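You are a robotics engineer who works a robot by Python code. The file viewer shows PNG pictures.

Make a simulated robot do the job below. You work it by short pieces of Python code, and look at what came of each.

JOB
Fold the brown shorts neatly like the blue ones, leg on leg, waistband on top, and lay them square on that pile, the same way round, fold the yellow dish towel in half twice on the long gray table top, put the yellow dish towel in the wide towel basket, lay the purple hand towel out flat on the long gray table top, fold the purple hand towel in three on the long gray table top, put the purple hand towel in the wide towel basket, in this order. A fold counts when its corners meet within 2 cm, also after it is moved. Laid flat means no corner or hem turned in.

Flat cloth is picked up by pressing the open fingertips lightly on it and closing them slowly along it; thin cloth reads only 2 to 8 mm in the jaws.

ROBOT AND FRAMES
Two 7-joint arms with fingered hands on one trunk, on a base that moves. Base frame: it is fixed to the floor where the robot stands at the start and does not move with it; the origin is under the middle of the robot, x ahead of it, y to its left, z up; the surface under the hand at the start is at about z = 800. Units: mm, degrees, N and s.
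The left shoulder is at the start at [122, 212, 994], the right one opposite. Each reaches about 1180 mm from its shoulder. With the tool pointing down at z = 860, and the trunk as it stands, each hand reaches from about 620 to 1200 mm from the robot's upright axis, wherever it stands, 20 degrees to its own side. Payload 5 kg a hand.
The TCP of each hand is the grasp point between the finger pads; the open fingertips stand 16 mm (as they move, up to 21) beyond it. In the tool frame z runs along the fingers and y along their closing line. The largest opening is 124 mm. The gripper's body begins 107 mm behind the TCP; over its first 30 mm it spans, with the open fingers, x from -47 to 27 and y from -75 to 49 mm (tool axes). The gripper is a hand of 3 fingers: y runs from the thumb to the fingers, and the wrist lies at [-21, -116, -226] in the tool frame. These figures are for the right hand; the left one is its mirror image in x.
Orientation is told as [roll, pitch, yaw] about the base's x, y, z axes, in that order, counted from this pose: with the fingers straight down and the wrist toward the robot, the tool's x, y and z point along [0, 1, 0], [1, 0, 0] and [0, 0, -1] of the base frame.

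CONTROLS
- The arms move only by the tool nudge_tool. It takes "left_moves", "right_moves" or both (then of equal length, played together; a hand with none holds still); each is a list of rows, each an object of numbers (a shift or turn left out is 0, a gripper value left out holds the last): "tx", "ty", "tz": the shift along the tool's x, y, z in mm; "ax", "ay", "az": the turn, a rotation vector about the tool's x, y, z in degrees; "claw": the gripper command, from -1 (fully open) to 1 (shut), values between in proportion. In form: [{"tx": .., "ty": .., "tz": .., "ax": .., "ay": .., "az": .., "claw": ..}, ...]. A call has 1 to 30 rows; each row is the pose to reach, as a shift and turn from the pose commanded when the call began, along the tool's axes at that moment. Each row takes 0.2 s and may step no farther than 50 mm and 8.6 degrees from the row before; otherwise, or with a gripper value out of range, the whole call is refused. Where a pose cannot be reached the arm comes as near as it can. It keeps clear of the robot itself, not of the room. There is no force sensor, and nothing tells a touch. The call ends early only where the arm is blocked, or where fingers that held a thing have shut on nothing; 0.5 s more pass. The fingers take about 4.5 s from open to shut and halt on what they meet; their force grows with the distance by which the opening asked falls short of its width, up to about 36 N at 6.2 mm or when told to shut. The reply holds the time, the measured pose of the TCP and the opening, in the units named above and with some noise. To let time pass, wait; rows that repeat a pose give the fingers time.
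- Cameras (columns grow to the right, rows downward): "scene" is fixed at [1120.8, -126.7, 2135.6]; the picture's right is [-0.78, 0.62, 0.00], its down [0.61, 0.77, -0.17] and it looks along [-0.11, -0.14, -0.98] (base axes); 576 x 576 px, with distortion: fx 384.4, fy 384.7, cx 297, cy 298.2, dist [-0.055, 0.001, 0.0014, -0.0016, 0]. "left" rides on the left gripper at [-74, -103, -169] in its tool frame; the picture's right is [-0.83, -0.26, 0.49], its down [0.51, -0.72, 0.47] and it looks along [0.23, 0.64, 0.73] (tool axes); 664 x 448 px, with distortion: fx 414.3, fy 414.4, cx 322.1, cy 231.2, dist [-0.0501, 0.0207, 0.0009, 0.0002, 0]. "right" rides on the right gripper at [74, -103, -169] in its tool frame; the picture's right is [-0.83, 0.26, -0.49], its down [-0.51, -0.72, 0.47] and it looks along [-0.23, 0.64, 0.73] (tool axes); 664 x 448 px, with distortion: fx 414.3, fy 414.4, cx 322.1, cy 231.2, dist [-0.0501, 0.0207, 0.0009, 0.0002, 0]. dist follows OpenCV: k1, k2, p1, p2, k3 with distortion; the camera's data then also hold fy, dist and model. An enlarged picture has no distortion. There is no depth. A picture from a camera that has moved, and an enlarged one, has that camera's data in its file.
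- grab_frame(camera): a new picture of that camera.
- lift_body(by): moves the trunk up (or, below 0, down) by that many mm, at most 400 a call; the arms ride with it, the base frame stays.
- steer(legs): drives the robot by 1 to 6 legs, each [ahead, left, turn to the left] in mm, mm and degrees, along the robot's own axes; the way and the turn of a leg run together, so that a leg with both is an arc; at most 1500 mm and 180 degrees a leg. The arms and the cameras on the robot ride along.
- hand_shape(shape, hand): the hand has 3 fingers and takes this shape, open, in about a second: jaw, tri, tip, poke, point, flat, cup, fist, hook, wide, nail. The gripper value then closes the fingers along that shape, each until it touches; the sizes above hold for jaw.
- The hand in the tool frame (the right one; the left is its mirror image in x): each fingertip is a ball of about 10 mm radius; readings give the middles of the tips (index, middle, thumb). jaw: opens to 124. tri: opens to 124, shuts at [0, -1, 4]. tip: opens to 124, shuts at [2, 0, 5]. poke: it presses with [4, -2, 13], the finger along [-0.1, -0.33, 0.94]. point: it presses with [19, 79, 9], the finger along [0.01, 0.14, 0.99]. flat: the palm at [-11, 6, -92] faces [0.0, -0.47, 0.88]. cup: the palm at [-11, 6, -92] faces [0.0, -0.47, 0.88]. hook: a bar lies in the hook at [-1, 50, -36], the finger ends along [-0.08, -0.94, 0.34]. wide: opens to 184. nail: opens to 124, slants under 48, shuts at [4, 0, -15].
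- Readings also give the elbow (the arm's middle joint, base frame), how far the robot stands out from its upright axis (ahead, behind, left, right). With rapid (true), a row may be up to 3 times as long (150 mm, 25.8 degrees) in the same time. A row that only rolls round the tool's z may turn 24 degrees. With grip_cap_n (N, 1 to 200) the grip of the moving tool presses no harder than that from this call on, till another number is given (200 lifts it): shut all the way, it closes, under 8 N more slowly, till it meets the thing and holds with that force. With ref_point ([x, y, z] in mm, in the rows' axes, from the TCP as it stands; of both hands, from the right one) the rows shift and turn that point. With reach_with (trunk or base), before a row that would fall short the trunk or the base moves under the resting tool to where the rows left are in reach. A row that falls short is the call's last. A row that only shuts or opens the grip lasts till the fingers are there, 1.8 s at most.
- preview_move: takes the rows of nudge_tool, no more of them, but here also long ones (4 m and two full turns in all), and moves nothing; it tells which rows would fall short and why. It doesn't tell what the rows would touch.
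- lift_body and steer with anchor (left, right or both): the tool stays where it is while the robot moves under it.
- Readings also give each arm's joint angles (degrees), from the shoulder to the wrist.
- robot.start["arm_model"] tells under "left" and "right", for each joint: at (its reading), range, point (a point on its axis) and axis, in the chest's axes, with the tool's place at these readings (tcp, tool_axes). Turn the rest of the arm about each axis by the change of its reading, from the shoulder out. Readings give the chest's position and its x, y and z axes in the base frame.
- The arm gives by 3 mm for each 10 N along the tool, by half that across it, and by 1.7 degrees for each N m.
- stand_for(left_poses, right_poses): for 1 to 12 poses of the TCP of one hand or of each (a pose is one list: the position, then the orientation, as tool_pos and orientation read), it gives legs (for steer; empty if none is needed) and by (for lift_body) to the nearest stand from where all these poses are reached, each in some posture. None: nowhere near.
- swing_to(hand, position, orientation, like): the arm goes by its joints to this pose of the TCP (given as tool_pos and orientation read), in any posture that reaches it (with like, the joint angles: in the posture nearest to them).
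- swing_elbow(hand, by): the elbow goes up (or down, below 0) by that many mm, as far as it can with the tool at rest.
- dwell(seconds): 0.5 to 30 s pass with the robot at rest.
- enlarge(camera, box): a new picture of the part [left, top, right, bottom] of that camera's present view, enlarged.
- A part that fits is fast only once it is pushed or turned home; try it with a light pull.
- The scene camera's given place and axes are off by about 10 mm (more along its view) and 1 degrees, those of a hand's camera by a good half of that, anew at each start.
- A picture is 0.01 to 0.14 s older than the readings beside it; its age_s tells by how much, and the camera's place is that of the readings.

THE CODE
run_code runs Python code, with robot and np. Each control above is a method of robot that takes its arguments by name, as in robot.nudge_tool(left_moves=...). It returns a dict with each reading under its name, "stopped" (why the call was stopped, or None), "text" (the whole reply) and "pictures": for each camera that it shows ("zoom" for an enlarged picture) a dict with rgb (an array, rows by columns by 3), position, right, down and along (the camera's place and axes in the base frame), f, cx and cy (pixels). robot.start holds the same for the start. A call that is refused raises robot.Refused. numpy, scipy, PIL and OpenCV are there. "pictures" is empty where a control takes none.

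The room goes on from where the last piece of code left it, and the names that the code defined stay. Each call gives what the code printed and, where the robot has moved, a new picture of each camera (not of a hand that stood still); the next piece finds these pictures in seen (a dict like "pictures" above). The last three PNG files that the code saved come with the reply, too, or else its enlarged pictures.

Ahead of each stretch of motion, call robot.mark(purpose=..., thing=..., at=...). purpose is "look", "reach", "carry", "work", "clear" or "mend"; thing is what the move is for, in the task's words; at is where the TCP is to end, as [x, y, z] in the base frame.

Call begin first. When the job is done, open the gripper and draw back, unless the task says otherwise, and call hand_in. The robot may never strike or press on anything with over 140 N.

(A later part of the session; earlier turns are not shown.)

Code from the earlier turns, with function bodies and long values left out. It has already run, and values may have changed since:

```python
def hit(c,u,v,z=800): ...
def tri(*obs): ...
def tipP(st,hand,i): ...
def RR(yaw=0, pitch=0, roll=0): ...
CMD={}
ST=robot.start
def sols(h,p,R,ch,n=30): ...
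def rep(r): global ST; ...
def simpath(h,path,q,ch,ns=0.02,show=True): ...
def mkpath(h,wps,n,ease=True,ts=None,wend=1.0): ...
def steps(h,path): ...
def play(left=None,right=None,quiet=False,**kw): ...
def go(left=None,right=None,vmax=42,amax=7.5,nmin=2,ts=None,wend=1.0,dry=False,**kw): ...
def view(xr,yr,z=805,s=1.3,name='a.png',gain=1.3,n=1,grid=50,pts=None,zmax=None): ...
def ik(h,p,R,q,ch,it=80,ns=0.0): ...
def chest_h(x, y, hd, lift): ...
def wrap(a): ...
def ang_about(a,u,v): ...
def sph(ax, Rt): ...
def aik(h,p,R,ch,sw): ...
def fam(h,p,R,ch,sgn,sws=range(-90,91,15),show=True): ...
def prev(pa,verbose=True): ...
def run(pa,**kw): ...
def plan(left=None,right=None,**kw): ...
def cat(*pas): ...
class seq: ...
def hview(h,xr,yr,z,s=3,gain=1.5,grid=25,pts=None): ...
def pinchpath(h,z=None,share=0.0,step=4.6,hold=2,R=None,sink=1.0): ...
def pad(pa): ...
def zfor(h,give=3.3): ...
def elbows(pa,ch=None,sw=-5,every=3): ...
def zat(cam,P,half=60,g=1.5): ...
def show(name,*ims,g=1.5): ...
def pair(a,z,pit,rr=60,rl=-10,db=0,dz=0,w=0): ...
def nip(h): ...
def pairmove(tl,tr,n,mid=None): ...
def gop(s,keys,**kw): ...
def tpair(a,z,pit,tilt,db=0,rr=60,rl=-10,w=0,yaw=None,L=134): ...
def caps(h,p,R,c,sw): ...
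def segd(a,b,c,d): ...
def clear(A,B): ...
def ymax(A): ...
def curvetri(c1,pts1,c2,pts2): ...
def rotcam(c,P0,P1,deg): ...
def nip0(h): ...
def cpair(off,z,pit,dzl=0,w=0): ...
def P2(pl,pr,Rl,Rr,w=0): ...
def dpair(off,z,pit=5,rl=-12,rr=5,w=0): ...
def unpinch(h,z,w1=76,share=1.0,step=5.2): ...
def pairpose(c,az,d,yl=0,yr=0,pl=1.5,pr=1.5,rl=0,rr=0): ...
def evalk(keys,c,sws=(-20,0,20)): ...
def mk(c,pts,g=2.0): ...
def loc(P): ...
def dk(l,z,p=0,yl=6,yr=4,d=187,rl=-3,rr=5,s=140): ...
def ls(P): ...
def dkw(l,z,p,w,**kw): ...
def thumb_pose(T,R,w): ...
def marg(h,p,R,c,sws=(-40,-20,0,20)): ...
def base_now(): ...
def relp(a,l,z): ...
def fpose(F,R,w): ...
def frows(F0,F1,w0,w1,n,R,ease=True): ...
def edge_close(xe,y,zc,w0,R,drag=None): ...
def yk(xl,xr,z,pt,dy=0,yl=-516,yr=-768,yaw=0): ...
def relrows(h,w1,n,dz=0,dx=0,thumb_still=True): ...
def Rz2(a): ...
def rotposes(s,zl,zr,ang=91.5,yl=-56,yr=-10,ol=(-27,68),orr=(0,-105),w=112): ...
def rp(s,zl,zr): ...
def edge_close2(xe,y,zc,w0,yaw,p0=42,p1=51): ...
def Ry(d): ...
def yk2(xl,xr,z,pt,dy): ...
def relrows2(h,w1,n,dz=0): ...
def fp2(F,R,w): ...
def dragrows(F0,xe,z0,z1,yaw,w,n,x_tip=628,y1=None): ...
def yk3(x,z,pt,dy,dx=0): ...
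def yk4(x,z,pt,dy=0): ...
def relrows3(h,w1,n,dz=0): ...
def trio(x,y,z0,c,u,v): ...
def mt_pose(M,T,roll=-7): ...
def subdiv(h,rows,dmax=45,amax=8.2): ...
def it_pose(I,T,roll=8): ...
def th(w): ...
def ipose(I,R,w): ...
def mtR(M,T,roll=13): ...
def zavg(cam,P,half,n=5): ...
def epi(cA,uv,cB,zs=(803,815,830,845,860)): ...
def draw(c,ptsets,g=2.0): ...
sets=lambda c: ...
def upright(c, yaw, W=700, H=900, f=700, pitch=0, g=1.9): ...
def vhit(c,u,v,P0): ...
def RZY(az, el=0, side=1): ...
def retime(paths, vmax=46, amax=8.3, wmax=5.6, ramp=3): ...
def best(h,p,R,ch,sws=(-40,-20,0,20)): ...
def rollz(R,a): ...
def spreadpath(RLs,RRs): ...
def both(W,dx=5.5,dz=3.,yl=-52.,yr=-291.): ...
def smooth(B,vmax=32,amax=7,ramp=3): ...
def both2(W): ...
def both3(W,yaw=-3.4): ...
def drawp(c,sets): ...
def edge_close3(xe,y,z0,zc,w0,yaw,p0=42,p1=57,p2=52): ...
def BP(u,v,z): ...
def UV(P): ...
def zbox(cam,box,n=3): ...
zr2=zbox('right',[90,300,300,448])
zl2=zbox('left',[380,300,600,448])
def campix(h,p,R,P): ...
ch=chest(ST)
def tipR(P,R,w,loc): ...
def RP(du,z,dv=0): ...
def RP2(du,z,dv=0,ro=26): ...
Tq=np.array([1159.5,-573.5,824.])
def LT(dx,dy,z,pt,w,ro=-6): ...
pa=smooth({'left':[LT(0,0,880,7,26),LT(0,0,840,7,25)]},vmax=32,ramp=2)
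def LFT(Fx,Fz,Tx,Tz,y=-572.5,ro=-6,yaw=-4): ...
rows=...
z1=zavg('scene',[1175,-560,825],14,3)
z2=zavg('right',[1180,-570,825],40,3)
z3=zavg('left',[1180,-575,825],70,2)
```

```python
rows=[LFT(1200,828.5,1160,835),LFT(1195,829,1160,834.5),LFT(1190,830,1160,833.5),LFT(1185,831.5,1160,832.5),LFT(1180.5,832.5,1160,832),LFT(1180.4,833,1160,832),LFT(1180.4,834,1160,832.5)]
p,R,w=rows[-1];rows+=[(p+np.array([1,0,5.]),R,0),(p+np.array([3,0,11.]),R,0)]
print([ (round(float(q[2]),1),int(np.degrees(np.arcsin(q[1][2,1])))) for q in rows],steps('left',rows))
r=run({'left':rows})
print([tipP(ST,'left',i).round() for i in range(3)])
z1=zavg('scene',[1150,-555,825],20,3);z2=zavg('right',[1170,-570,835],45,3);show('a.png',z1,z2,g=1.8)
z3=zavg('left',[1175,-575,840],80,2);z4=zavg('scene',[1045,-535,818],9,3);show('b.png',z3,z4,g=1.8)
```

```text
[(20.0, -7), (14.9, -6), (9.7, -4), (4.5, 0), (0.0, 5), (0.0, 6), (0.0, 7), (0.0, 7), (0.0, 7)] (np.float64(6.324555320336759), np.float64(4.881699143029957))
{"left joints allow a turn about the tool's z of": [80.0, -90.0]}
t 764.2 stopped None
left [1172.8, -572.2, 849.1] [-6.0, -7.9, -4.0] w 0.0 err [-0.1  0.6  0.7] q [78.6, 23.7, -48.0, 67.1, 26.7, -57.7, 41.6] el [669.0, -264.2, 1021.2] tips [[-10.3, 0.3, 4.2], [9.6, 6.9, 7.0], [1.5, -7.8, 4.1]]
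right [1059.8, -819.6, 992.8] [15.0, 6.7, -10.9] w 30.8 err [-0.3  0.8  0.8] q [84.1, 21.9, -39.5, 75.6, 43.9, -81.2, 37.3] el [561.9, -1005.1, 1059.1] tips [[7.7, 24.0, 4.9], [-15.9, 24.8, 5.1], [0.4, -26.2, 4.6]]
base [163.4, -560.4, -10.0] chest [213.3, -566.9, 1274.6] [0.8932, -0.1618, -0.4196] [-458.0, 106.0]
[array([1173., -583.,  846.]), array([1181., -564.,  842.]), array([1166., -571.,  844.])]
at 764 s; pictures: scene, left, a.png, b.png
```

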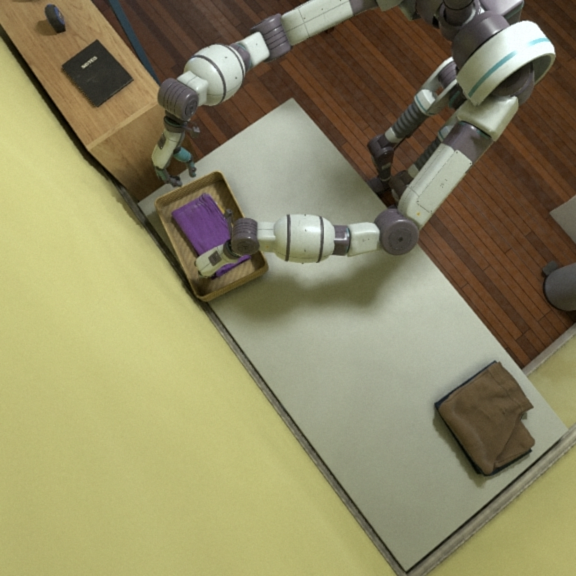

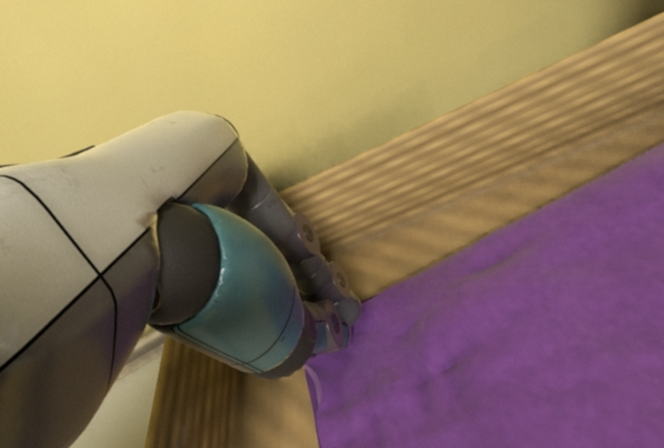

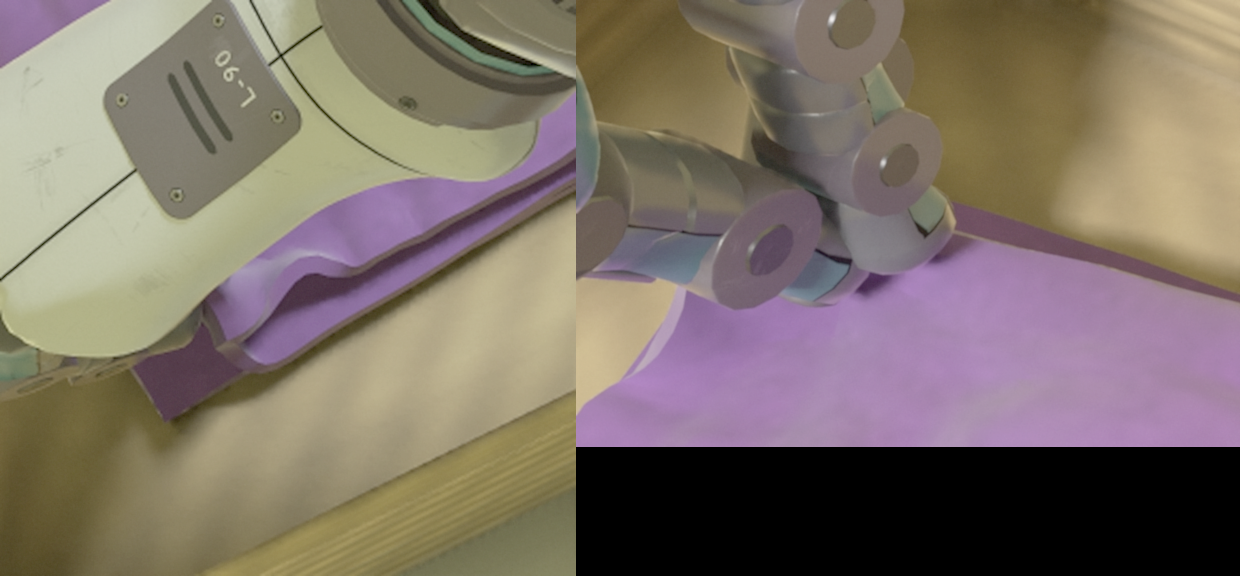

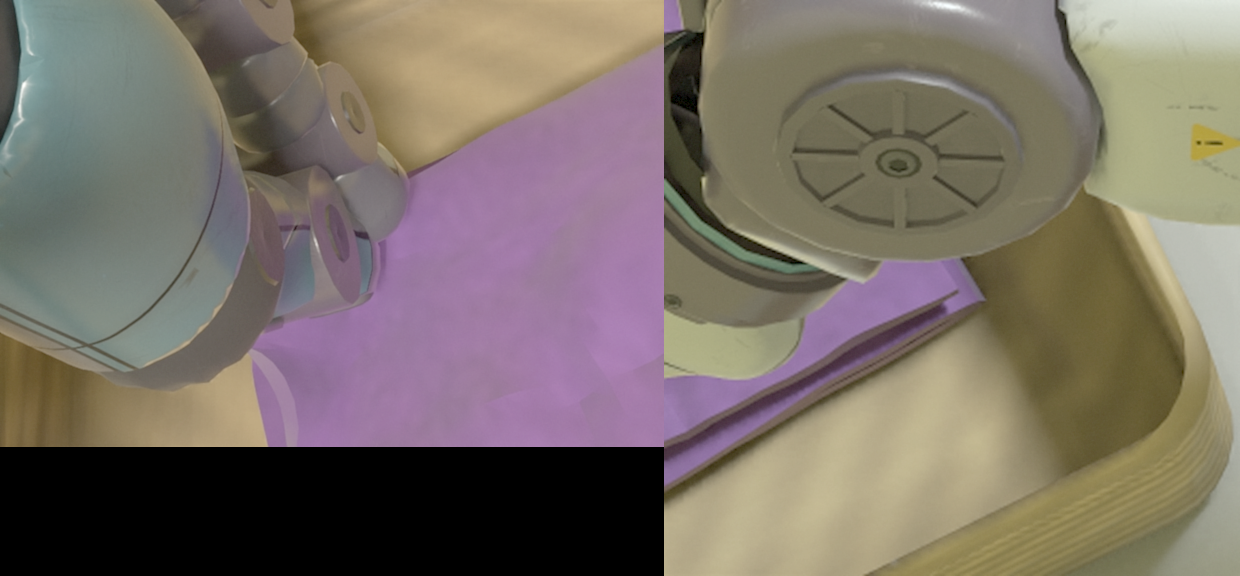

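```python
B0=hit(z1,168,420,811);T0q=hit(z4,293,291,822.6);K0q=hit(z4,321,301,810);print(B0.round(1),T0q.round(1),K0q.round(1))
p,R,w=CMD['left']
rows=[(p+np.array([dx,dy,dz]),RR(-4,pt,-6),0) for dx,dy,dz,pt in [(4,-1,1,9),(10,-2.5,2,12),(16,-4,2,15),(20,-5,2,17)]]
robot.mark(purpose='mend',thing='far left corner of the purple hand towel',at=[round(v) for v in rows[-1][0]])
r=run({'left':rows})
z1=zavg('scene',[1165,-555,825],20,3);z2=zavg('right',[1185,-570,835],45,3);show('a.png',z1,z2,g=1.8)
z4=zavg('scene',[1045,-535,818],9,3);z5=zavg('right',[1030,-680,830],130,2);show('b.png',z4,z5,g=1.8)
```

```text
[1195.5 -554.   811. ] [1044.2 -536.4  822.6] [1039.5 -533.9  810. ]
{"left joints allow a turn about the tool's z of": [90.0, -100.0]}
t 765.8 stopped None
left [1192.5, -577.5, 851.1] [-6.0, -16.9, -3.9] w 0.0 err [-0.4  0.3  0.7] q [76.5, 23.4, -47.6, 67.8, 17.6, -50.0, 46.2] el [660.0, -264.3, 1005.9] tips [[-10.6, 0.0, 4.0], [11.0, 6.4, 7.2], [1.5, -7.8, 4.1]]
right [1059.9, -819.9, 992.7] [15.1, 6.7, -10.9] w 30.8 err [-0.2  0.5  0.7] q [84.1, 21.9, -39.5, 75.6, 43.9, -81.2, 37.3] el [561.9, -1005.1, 1059.1] tips [[7.7, 24.0, 4.9], [-15.9, 24.8, 5.1], [0.4, -26.2, 4.6]]
base [163.4, -560.5, -10.0] chest [213.4, -567.1, 1274.6] [0.8932, -0.1617, -0.4197] [-458.0, 106.0]
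at 766 s; pictures: scene, left, a.png, b.png
```

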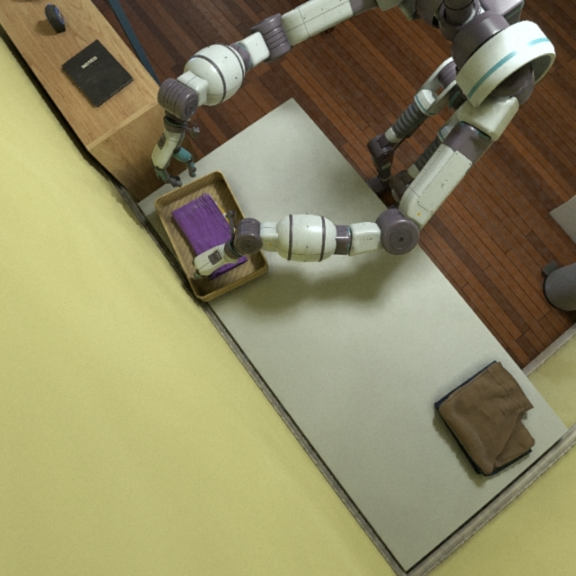

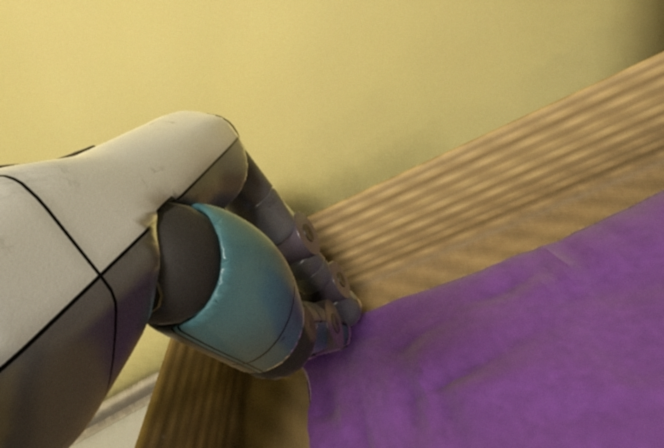

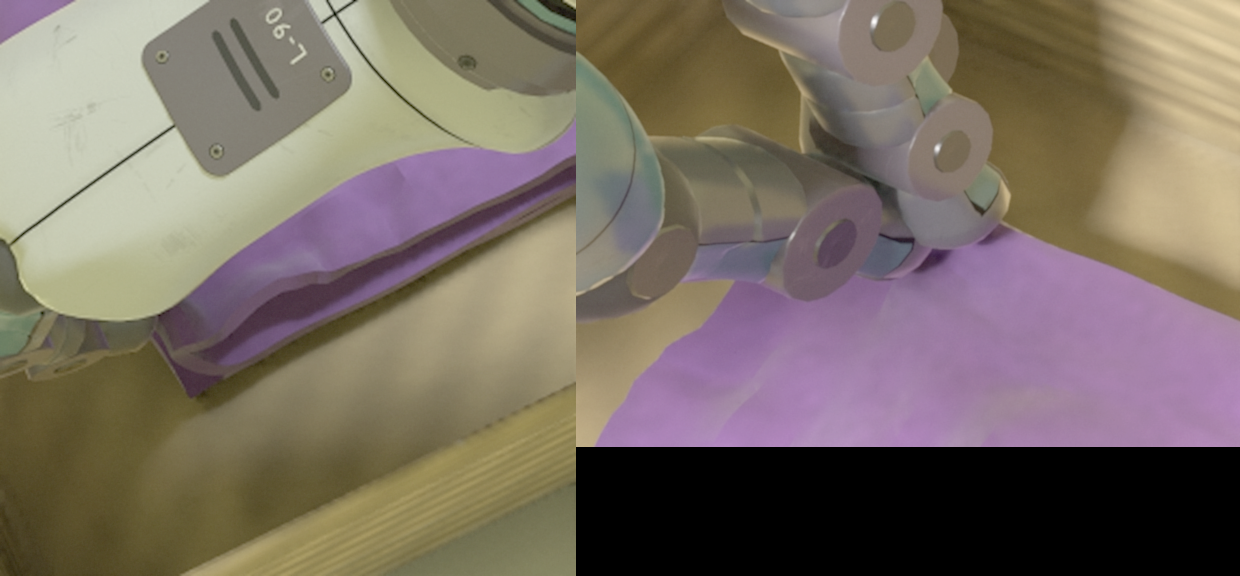

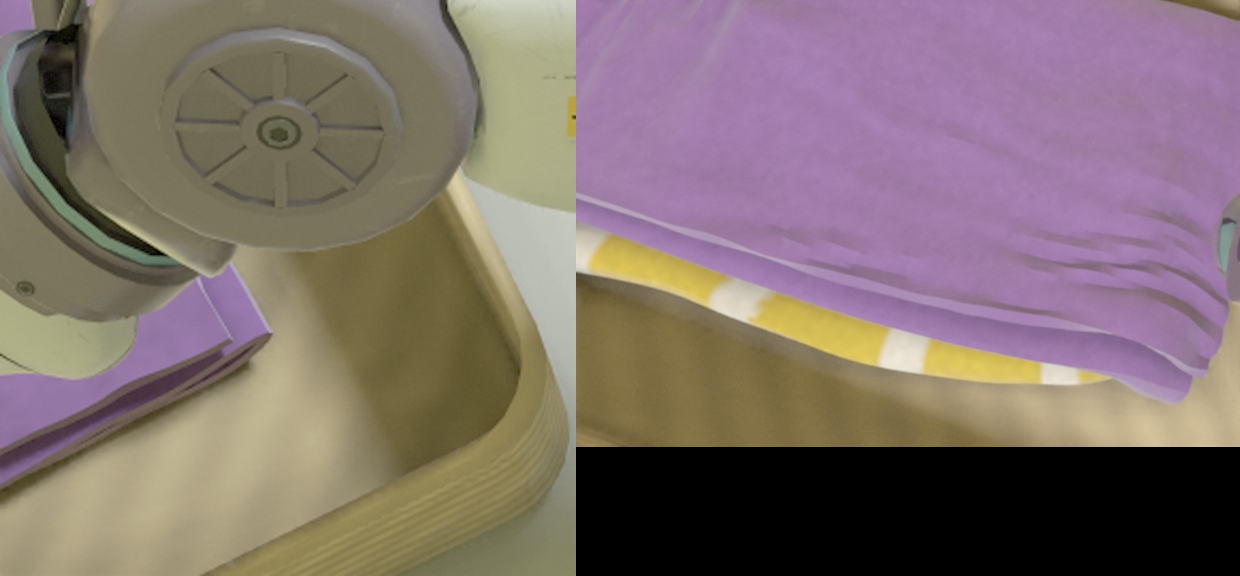

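```python
B1=hit(z1,191,398,811);T1=hit(z4,231,342,823);K1=hit(z4,271,335,815);print('bottom',B1.round(1),(B1-B0).round(1),'top NL',T1.round(1),(T1-T0q).round(1),'crease NL',K1.round(1),(K1-K0q).round(1))
for z_ in (828,835,842): print('apex',z_,hit(z1,172,355,z_).round(1))
print('middle knee',hit(z1,220,372,818).round(1))
```

```text
bottom [1200.2 -555.7  811. ] [ 4.7 -1.7  0. ] top NL [1064.  -535.4  823. ] [19.9  1.   0.4] crease NL [1054.8 -533.1  815. ] [15.3  0.8  5. ]
apex 828 [1196.6 -561.8  828. ]
apex 835 [1196.2 -559.4  835. ]
apex 842 [1195.8 -557.1  842. ]
middle knee [1190.3 -554.3  818. ]
at 766 s; pictures: none, as the robot has not moved
```

```python
p,R,w=CMD['left'];T=p+R@np.array([0,-10.5,3.5])
rows=[thumb_pose(T+np.array([dx,0,dz]),R,w_) for dx,dz,w_ in [(0,-2,5.5),(0,-3,11),(0,-3,16.5),(0,-2,22),(-1,4,26),(-3,18,28)]]
sv=dict(CMD);CMD['left']=rows[-1]
tail=smooth({'left':[(rows[-1][0]+np.array([-25,10,75]),RR(-6,18,-4),40),([1050,-505,1010],RR(-9,22,0),60),([925,-440,1050],RR(-10,26,0),80)]},vmax=42,ramp=2)['left']
CMD.update(sv)
robot.mark(purpose='clear',thing='purple hand towel',at=[925,-440,1050])
r=run({'left':rows+tail})
zz=view((950,1280),(-900,-480),z=820,s=2.3,gain=1.5,n=3)
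zF=zavg('scene',[1198,-556,818],9,5);zN=zavg('scene',[1048,-535,818],9,5);show('b.png',zF,zN,g=1.7)
zr1=zavg('right',[1198,-556,818],30,3);zl1=zavg('left',[1198,-556,818],30,3);show('c.png',zl1,zr1,g=1.7)
```

```text
{"left joints allow a turn about the tool's z of": [240.0, -50.0]}
t 769.6 stopped None
left [924.3, -440.0, 1050.6] [-0.1, -26.1, -9.9] w 56.5 err [-0.7 -0.   0.6] q [63.7, 57.7, -38.4, 128.9, 21.3, -71.6, 56.6] el [529.9, -10.1, 1068.1] tips [[-7.9, 39.6, 5.4], [16.0, 40.4, 4.9], [-0.2, -41.5, 3.7]]
right [1060.3, -820.2, 992.3] [15.1, 6.7, -10.9] w 30.8 err [0.2 0.2 0.3] q [84.3, 21.9, -39.5, 75.6, 43.9, -81.3, 37.3] el [562.0, -1006.0, 1057.9] tips [[7.7, 24.0, 4.9], [-15.9, 24.8, 5.1], [0.4, -26.2, 4.6]]
base [163.4, -560.5, -10.0] chest [214.1, -567.4, 1273.2] [0.8921, -0.1617, -0.4219] [-458.0, 106.0]
at 770 s; pictures: scene, left, a.png, b.png, c.png
```

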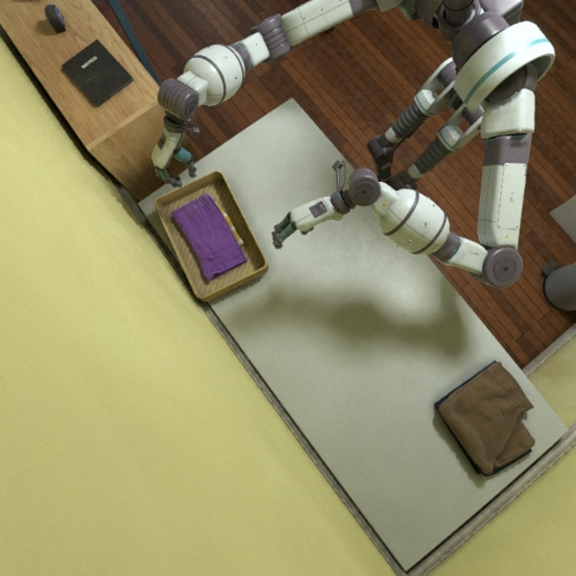

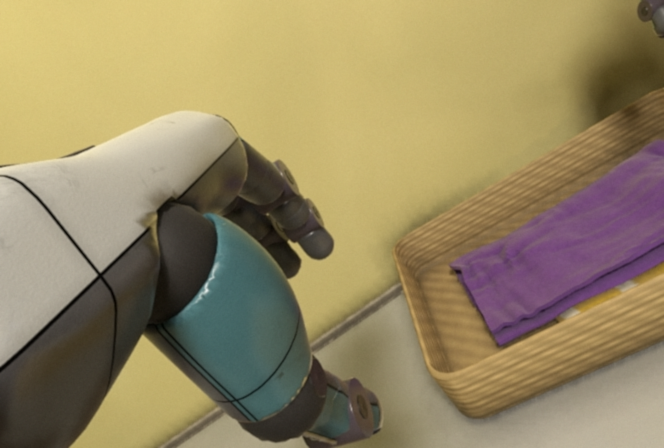

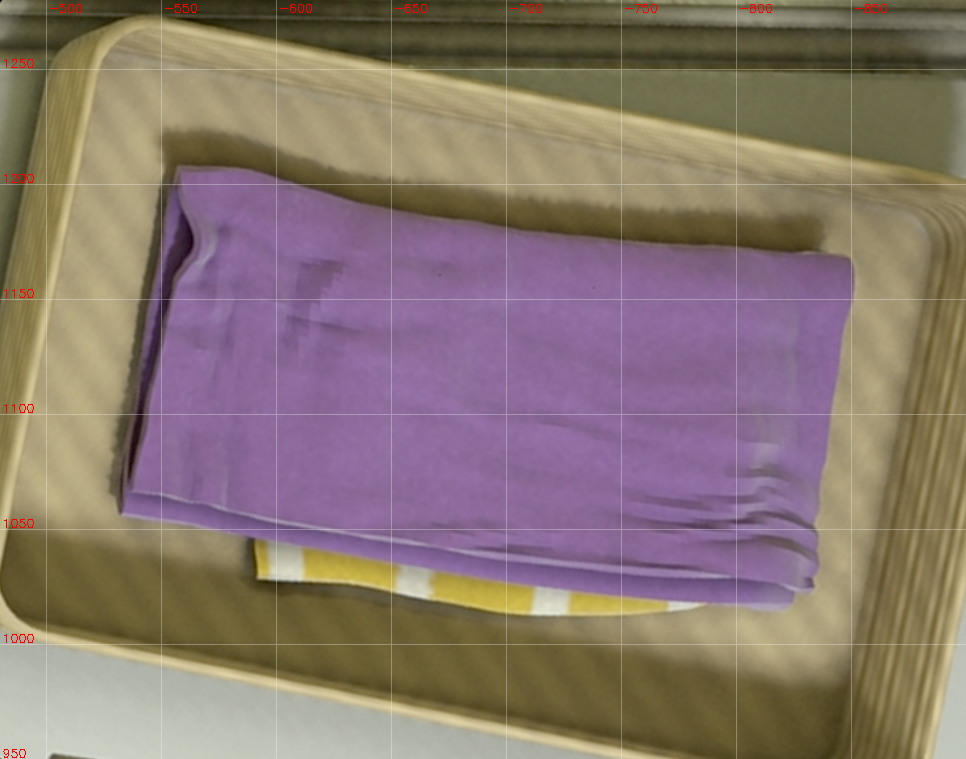

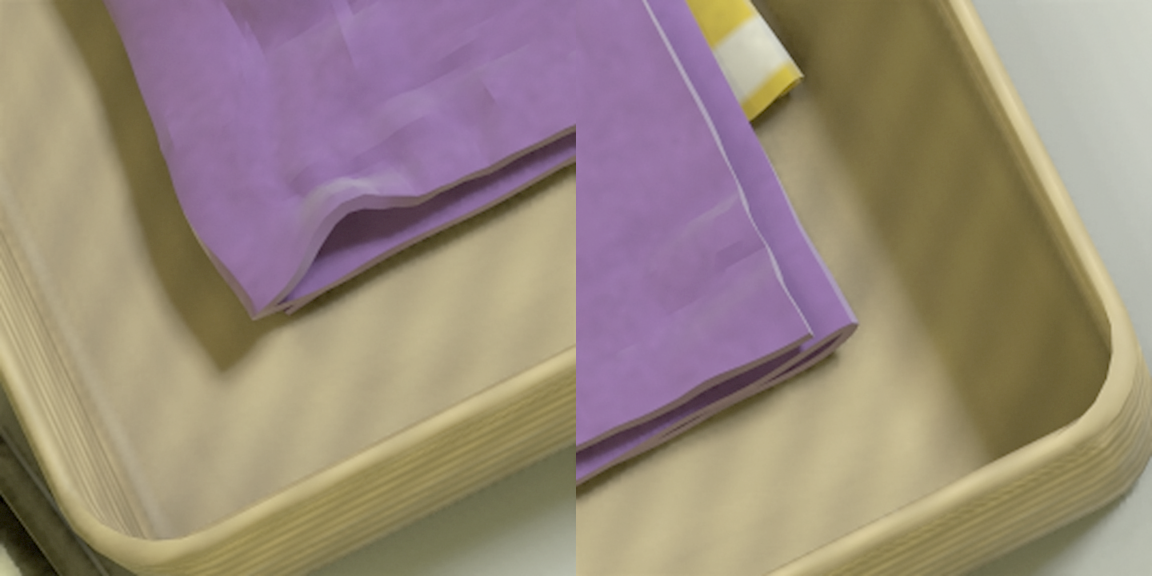

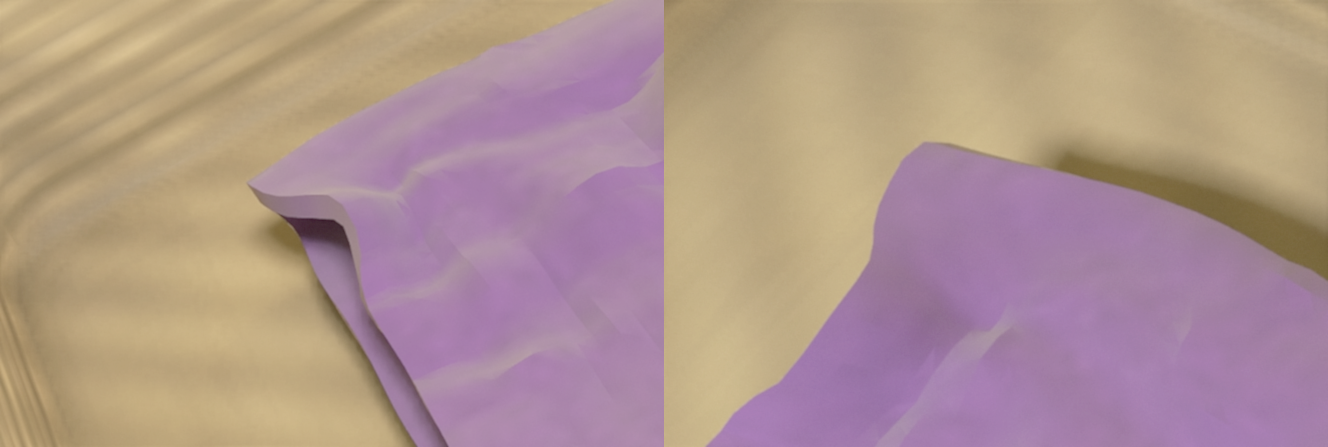

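```python
Aq,res=tri((zF,255,317),(zl1,250,184));print('apex',Aq.round(1),res)
for z_ in (809,812,816): print('bottom',z_,hit(zF,289,314,z_).round(1))
print('shadow apex',hit(zF,222,373,806).round(1))
zl2=zavg('left',[1058,-535,818],28,3);zr2=zavg('right',[1058,-535,818],30,3);show('a.png',zl2,zr2,g=1.7)
zF2=zavg('scene',[1200,-556,818],5,8);show('b.png',zF2,g=2.0)
print(hit(zN,810-576,337,823).round(1),hit(zN,857-576,326,815).round(1))
```

```text
apex [1206.4 -551.3  830.5] [2.2, 2.2]
bottom 809 [1200.9 -556.1  809. ]
bottom 812 [1200.7 -555.1  812. ]
bottom 816 [1200.5 -553.8  816. ]
shadow apex [1223.  -555.3  806. ]
Traceback (most recent call last):
  File "code318", line 4, in <module>
    zl2=zavg('left',[1058,-535,818],28,3);zr2=zavg('right',[1058,-535,818],30,3);show('a.png',zl2,zr2,g=1.7)
                                              ~~~~^^^^^^^^^^^^^^^^^^^^^^^^^^^^^^
  File "code230", line 2, in zavg
    zs=[zat(cam,P,half) for _ in range(n)];z=dict(zs[0]);z['rgb']=np.mean([a['rgb'] for a in zs],0).astype(np.uint8);return z
        ~~~^^^^^^^^^^^^
  File "code34", line 6, in zat
    z=zoom(cam,[int(max(0,u-half*W/H)),int(max(0,v-half)),int(min(W,u+half*W/H)),int(min(H,v+half))]);return C(z,cam)
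  File "code3", line 3, in zoom
    return robot.enlarge(camera=cam,box=box)['pictures']['zoom']
           ~~~~~~~~~~~~~^^^^^^^^^^^^^^^^^^^^
Refused: -31 is not a number from 0 to 664
at 770 s; pictures: 2371_zoom.png, 2373_zoom.png, 2375_zoom.png
```

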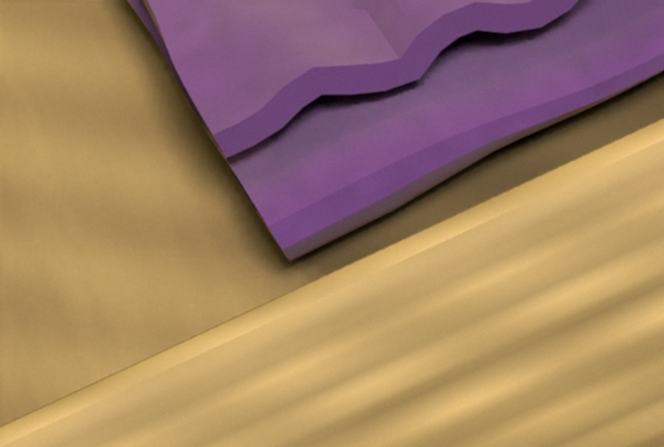

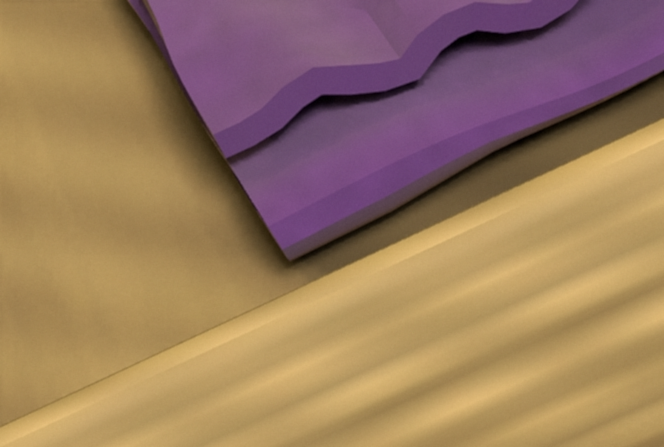

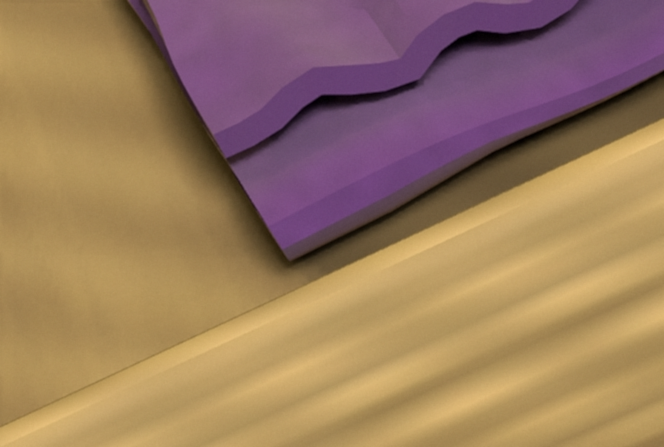

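```python
print('NL top',tri((zN,810-576,337),(zl2,220,145)));print('NL crease',tri((zN,857-576,326),(zl2,282,246)))
zF2=zavg('scene',[1195,-556,818],6,8);zl3=zavg('left',[1190,-553,822],20,6);show('b.png',zF2,zl3,g=2.1)
zFR=zavg('scene',[1160,-845,820],9,5);zNR=zavg('scene',[1025,-825,820],9,5);show('c.png',zFR,zNR,g=1.8)
```

```text
NL top (array([1067.8 , -530.89,  831.39]), [1.7, 1.7])
NL crease (array([1056.64, -528.81,  822.7 ]), [1.6, 1.6])
at 770 s; pictures: b.png, c.png
```

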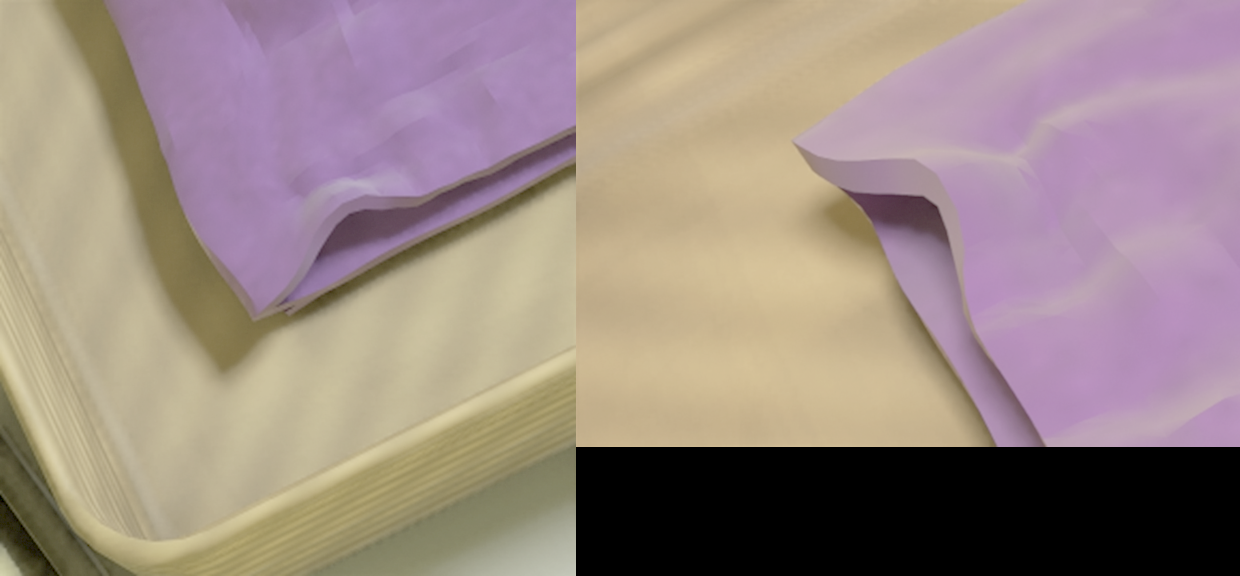

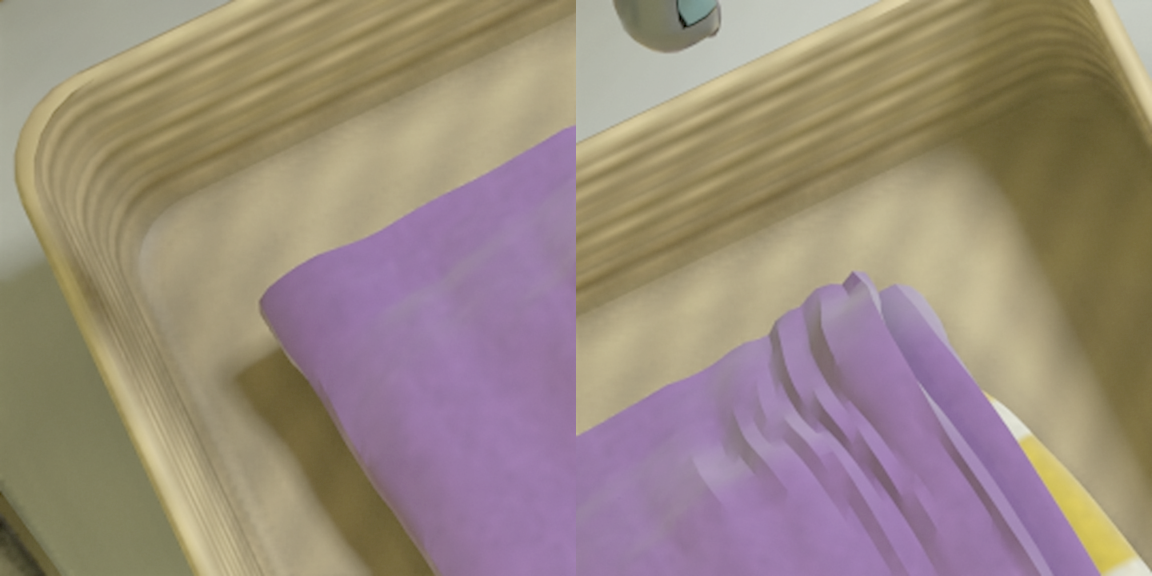

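```python
pa=smooth({'right':[([1040,-880,1090],RR(2,-3,15),50),([1010,-965,1150],RR(22,2,15),66)]},vmax=42,ramp=2);print(len(pa['right']))
robot.mark(purpose='clear',thing='purple hand towel',at=[1010,-965,1150])
r=run(pa)
za=zavg('right',[1155,-843,818],30,4);zb=zavg('right',[1035,-825,818],30,4);show('a.png',zb,za,g=1.7)
zc_=zavg('right',[1200,-556,822],22,4);zd=zavg('right',[1060,-533,822],22,4);show('b.png',zd,zc_,g=1.7)
zFR=zavg('scene',[1160,-845,820],9,5);zNR=zavg('scene',[1025,-825,820],9,5);show('c.png',zFR,zNR,g=1.8)
```

```text
8
{"right joints allow a turn about the tool's z of": [150.0, -60.0]}
t 772.0 stopped None
left [924.4, -439.5, 1050.1] [-0.1, -26.0, -9.9] w 79.7 err [-0.6  0.5  0.1] q [63.7, 57.7, -38.4, 128.8, 21.4, -71.7, 56.5] el [530.1, -11.3, 1068.1] tips [[-9.0, 47.8, 5.1], [16.2, 47.9, 5.7], [0.1, -50.2, 3.8]]
right [1009.7, -964.0, 1150.7] [15.1, -2.2, 22.2] w 63.0 err [-0.3  1.   0.7] q [92.5, 31.6, -29.0, 69.3, 71.8, -88.2, -7.0] el [542.0, -1082.0, 1135.1] tips [[8.2, 41.6, 4.7], [-16.4, 42.0, 5.0], [0.1, -43.4, 3.7]]
base [163.4, -560.4, -10.0] chest [213.9, -567.1, 1273.3] [0.8922, -0.1616, -0.4216] [-458.0, 106.0]
at 772 s; pictures: scene, right, a.png, b.png, c.png
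```

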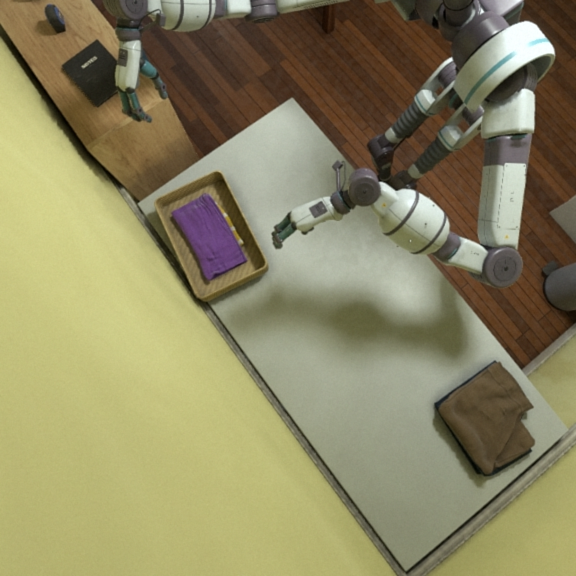

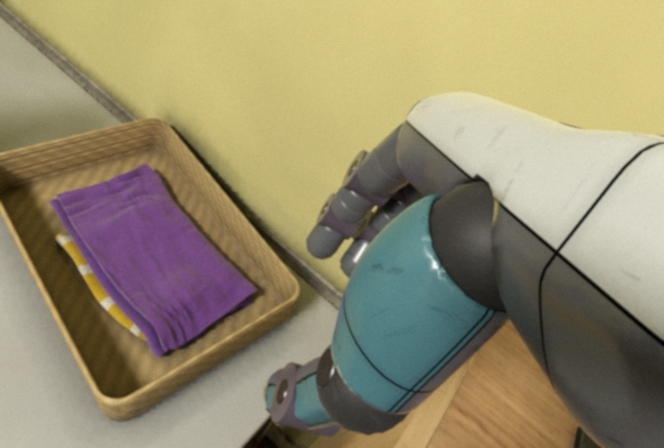

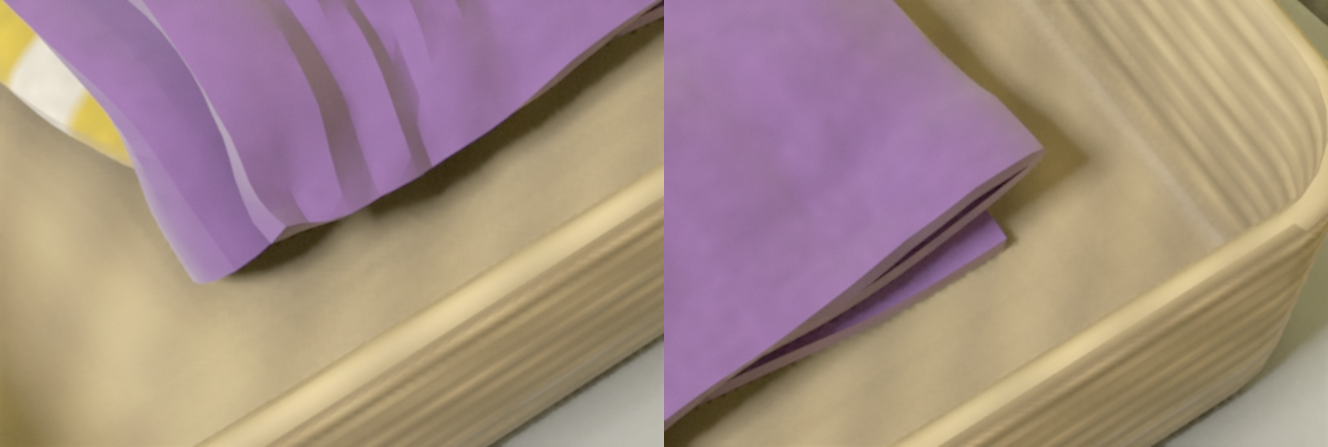

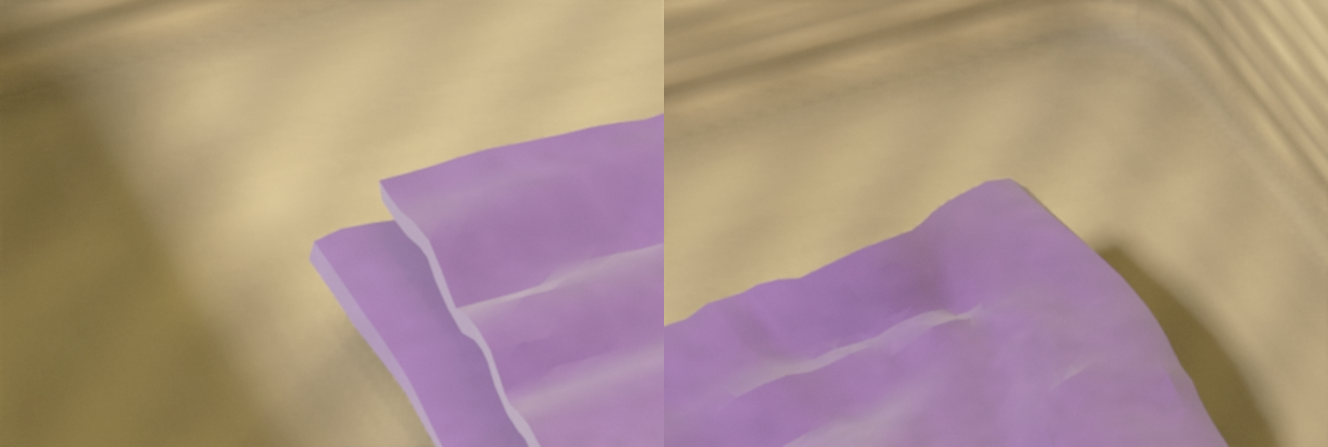

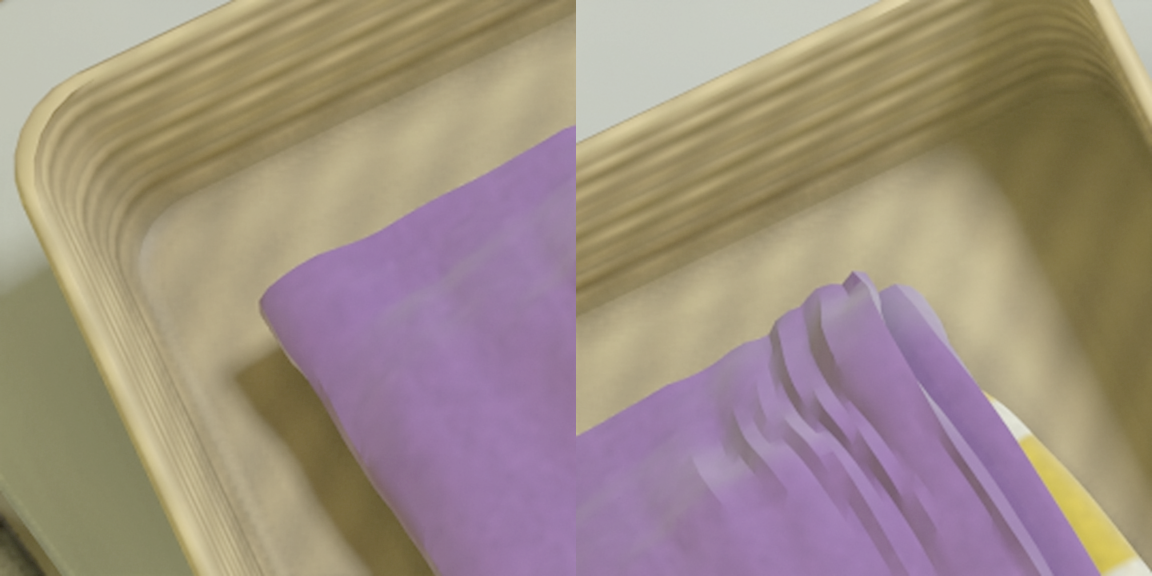

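```python
def rp(n,a,b):
    P,res=tri(a,b);print(n,P.round(1),res);return P
a1=rp('FR apex',(za,1042-664,152),(zFR,261,305));sh=rp('FR shadow (floor)',(za,1088-664,160),(zFR,229,378))
for z_ in (808,810,812):
    b=hit(za,1004-664,240,z_);print('  bottom',b.round(1),np.linalg.norm((b-a1)[:2]).round(1),np.linalg.norm(b-a1).round(1))
t=rp('NR top',(zb,277,238),(zNR,858-576,275));k=rp('NR crease',(zb,198,280),(zNR,897-576,288));print(np.linalg.norm((t-k)[:2]).round(1),np.linalg.norm(t-k).round(1))
t=rp('NL top',(zd,381,188),(zN,810-576,337));k=rp('NL crease',(zd,311,254),(zN,857-576,326));print(np.linalg.norm((t-k)[:2]).round(1),np.linalg.norm(t-k).round(1))
a2=rp('FL apex',(zc_,1010-664,181),(zF,255,317));b=hit(zF,289,314,810);print(np.linalg.norm((b-a2)[:2]).round(1),np.linalg.norm(b-a2).round(1))
zz=view((560,960),(220,590),z=870,s=2,gain=1.5,n=2)
```

```text
FR apex [1166.6 -841.5  830.3] [1.1, 1.1]
FR shadow (floor) [1184.7 -842.6  807.6] [1.6, 1.6]
  bottom [1158.1 -842.9  808. ] 8.7 23.9
  bottom [1157.1 -843.4  810. ] 9.8 22.5
  bottom [1156.1 -844.   812. ] 10.9 21.3
NR top [1024.2 -824.7  832.9] [0.9, 0.9]
NR crease [1015.7 -819.4  824.2] [3.2, 3.2]
10.1 13.3
NL top [1067.3 -534.   826.5] [0.6, 0.6]
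NL crease [1056.3 -531.9  817.6] [0.3, 0.3]
11.2 14.3
FL apex [1205.5 -553.9  827.6] [1.4, 1.4]
5.0 18.3
at 772 s; pictures: a.png
```

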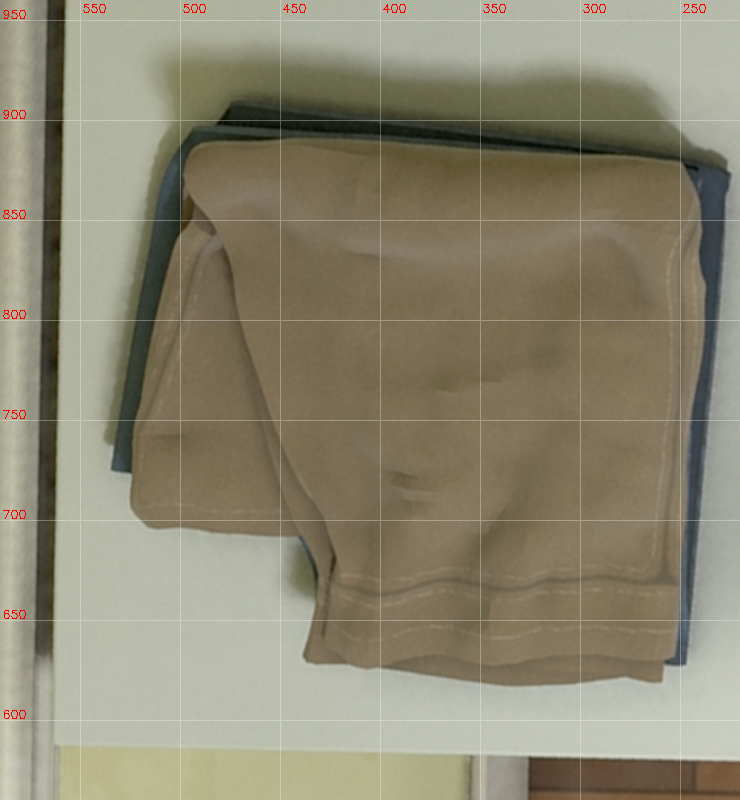

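```python
wP=18;locP=[-16,wP/2+10,5]
Pq=np.array([1157+1.5,-835+6.])
def RQ(z,ro=26,pt=0,dx=0,dy=0,w=wP): return tipR([Pq[0]+dx,Pq[1]+dy,z],RR(-8,pt,ro),w,[-16,w/2+10,5])
pa=smooth({'right':[([1050,-875,1095],RR(4,0,16),45),RQ(960,20,0,-20,0,26),RQ(862,25)]},vmax=42,ramp=2)
rows=pa['right']+[RQ(848),RQ(836),RQ(828),RQ(823.5),RQ(822.5),RQ(822.5),RQ(822.5),RQ(823),RQ(828),RQ(842)]
sv=dict(CMD);CMD['right']=rows[-1]
tail=smooth({'right':[RQ(900,22,2,-8,2,26),([1085,-805,985],RR(-10,8,12),45),([985,-800,1040],RR(-10,18,4),70)]},vmax=42,ramp=2)['right']
CMD.update(sv)
for p,R,w in (rows+tail)[::3]:
    c_=caps('right',p,R,ch,-30);print(p.round(),c_['seg'][1][0].round(),c_['seg'][1][1].round(),int(c_['mg']))
print(len(rows),len(tail),steps('right',rows+tail));prev({'right':rows+tail})
```

```text
[1014. -951. 1145.] [  517. -1127.  1194.] [  926. -1067.  1354.] 39
[1046. -880. 1100.] [  539. -1096.  1163.] [ 938. -973. 1311.] 43
[1100. -821. 1011.] [  567. -1044.  1123.] [ 977. -904. 1218.] 50
[1138. -813.  894.] [  575. -1005.  1082.] [1007. -907. 1091.] 45
[1141. -814.  848.] [ 575. -992. 1066.] [1010. -915. 1041.] 43
[1141. -814.  834.] [ 574. -988. 1061.] [1010. -915. 1027.] 43
[1141. -814.  835.] [ 574. -988. 1061.] [1010. -915. 1028.] 43
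[1138. -813.  873.] [  572. -1002.  1072.] [1006. -909. 1067.] 45
[1109. -808.  954.] [  557. -1035.  1085.] [ 963. -870. 1152.] 49
[1064. -803. 1003.] [  537. -1060.  1083.] [ 901. -835. 1196.] 47
[ 998. -800. 1036.] [  505. -1087.  1070.] [ 818. -809. 1216.] 40
21 11 (np.float64(41.601952030424265), np.float64(4.787049724269896))
32 rows: every row is in reach
at 772 s; pictures: scene
```

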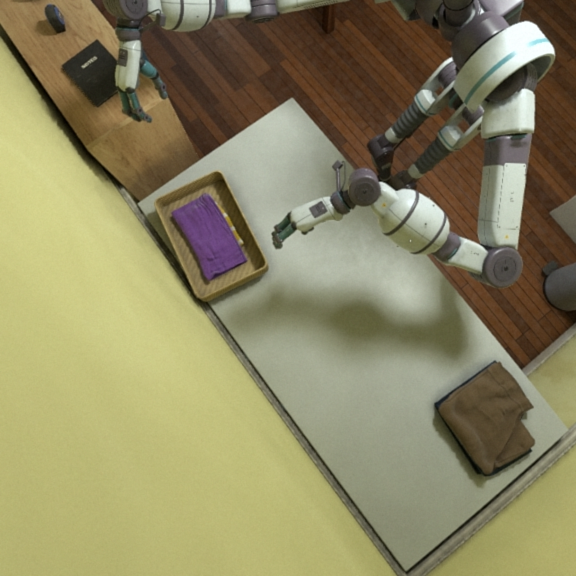

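```python
robot.mark(purpose='mend',thing='far right corner of the purple hand towel',at=[1141,-814,834])
up=[RQ(866,24,1,-4,0,22),RQ(893,22,2,-12,0,26),RQ(915,20,3,-22,0,30),RQ(925,19,4,-28,0,32)]
r=run({'right':rows+up})
zFR2=zavg('scene',[1160,-845,820],9,5);zr=zavg('right',[1160,-838,822],45,3);show('a.png',zFR2,zr,g=1.8)
zz=view((950,1280),(-900,-480),z=820,s=2.3,gain=1.5,n=3,name='b.png')
```

```text
{"right joints allow a turn about the tool's z of": [110.0, -80.0]}
t 777.4 stopped None
left [924.2, -439.8, 1050.6] [-0.1, -26.0, -9.9] w 79.7 err [-0.8  0.2  0.6] q [63.7, 57.7, -38.4, 128.8, 21.5, -71.7, 56.5] el [530.0, -11.1, 1068.9] tips [[-9.0, 47.8, 5.1], [16.2, 47.9, 5.7], [0.1, -50.2, 3.8]]
right [1105.0, -811.9, 934.2] [18.8, -4.3, -8.2] w 29.0 err [-1.   0.   1.1] q [78.8, 20.2, -38.1, 71.8, 40.5, -63.5, 31.6] el [547.1, -988.8, 1018.0] tips [[7.7, 25.3, 5.4], [-16.2, 25.7, 5.2], [-1.0, -27.1, 4.1]]
base [163.4, -560.5, -10.0] chest [213.6, -567.3, 1273.4] [0.8924, -0.1616, -0.4213] [-458.0, 106.0]
at 777 s; pictures: scene, right, a.png, b.png
```

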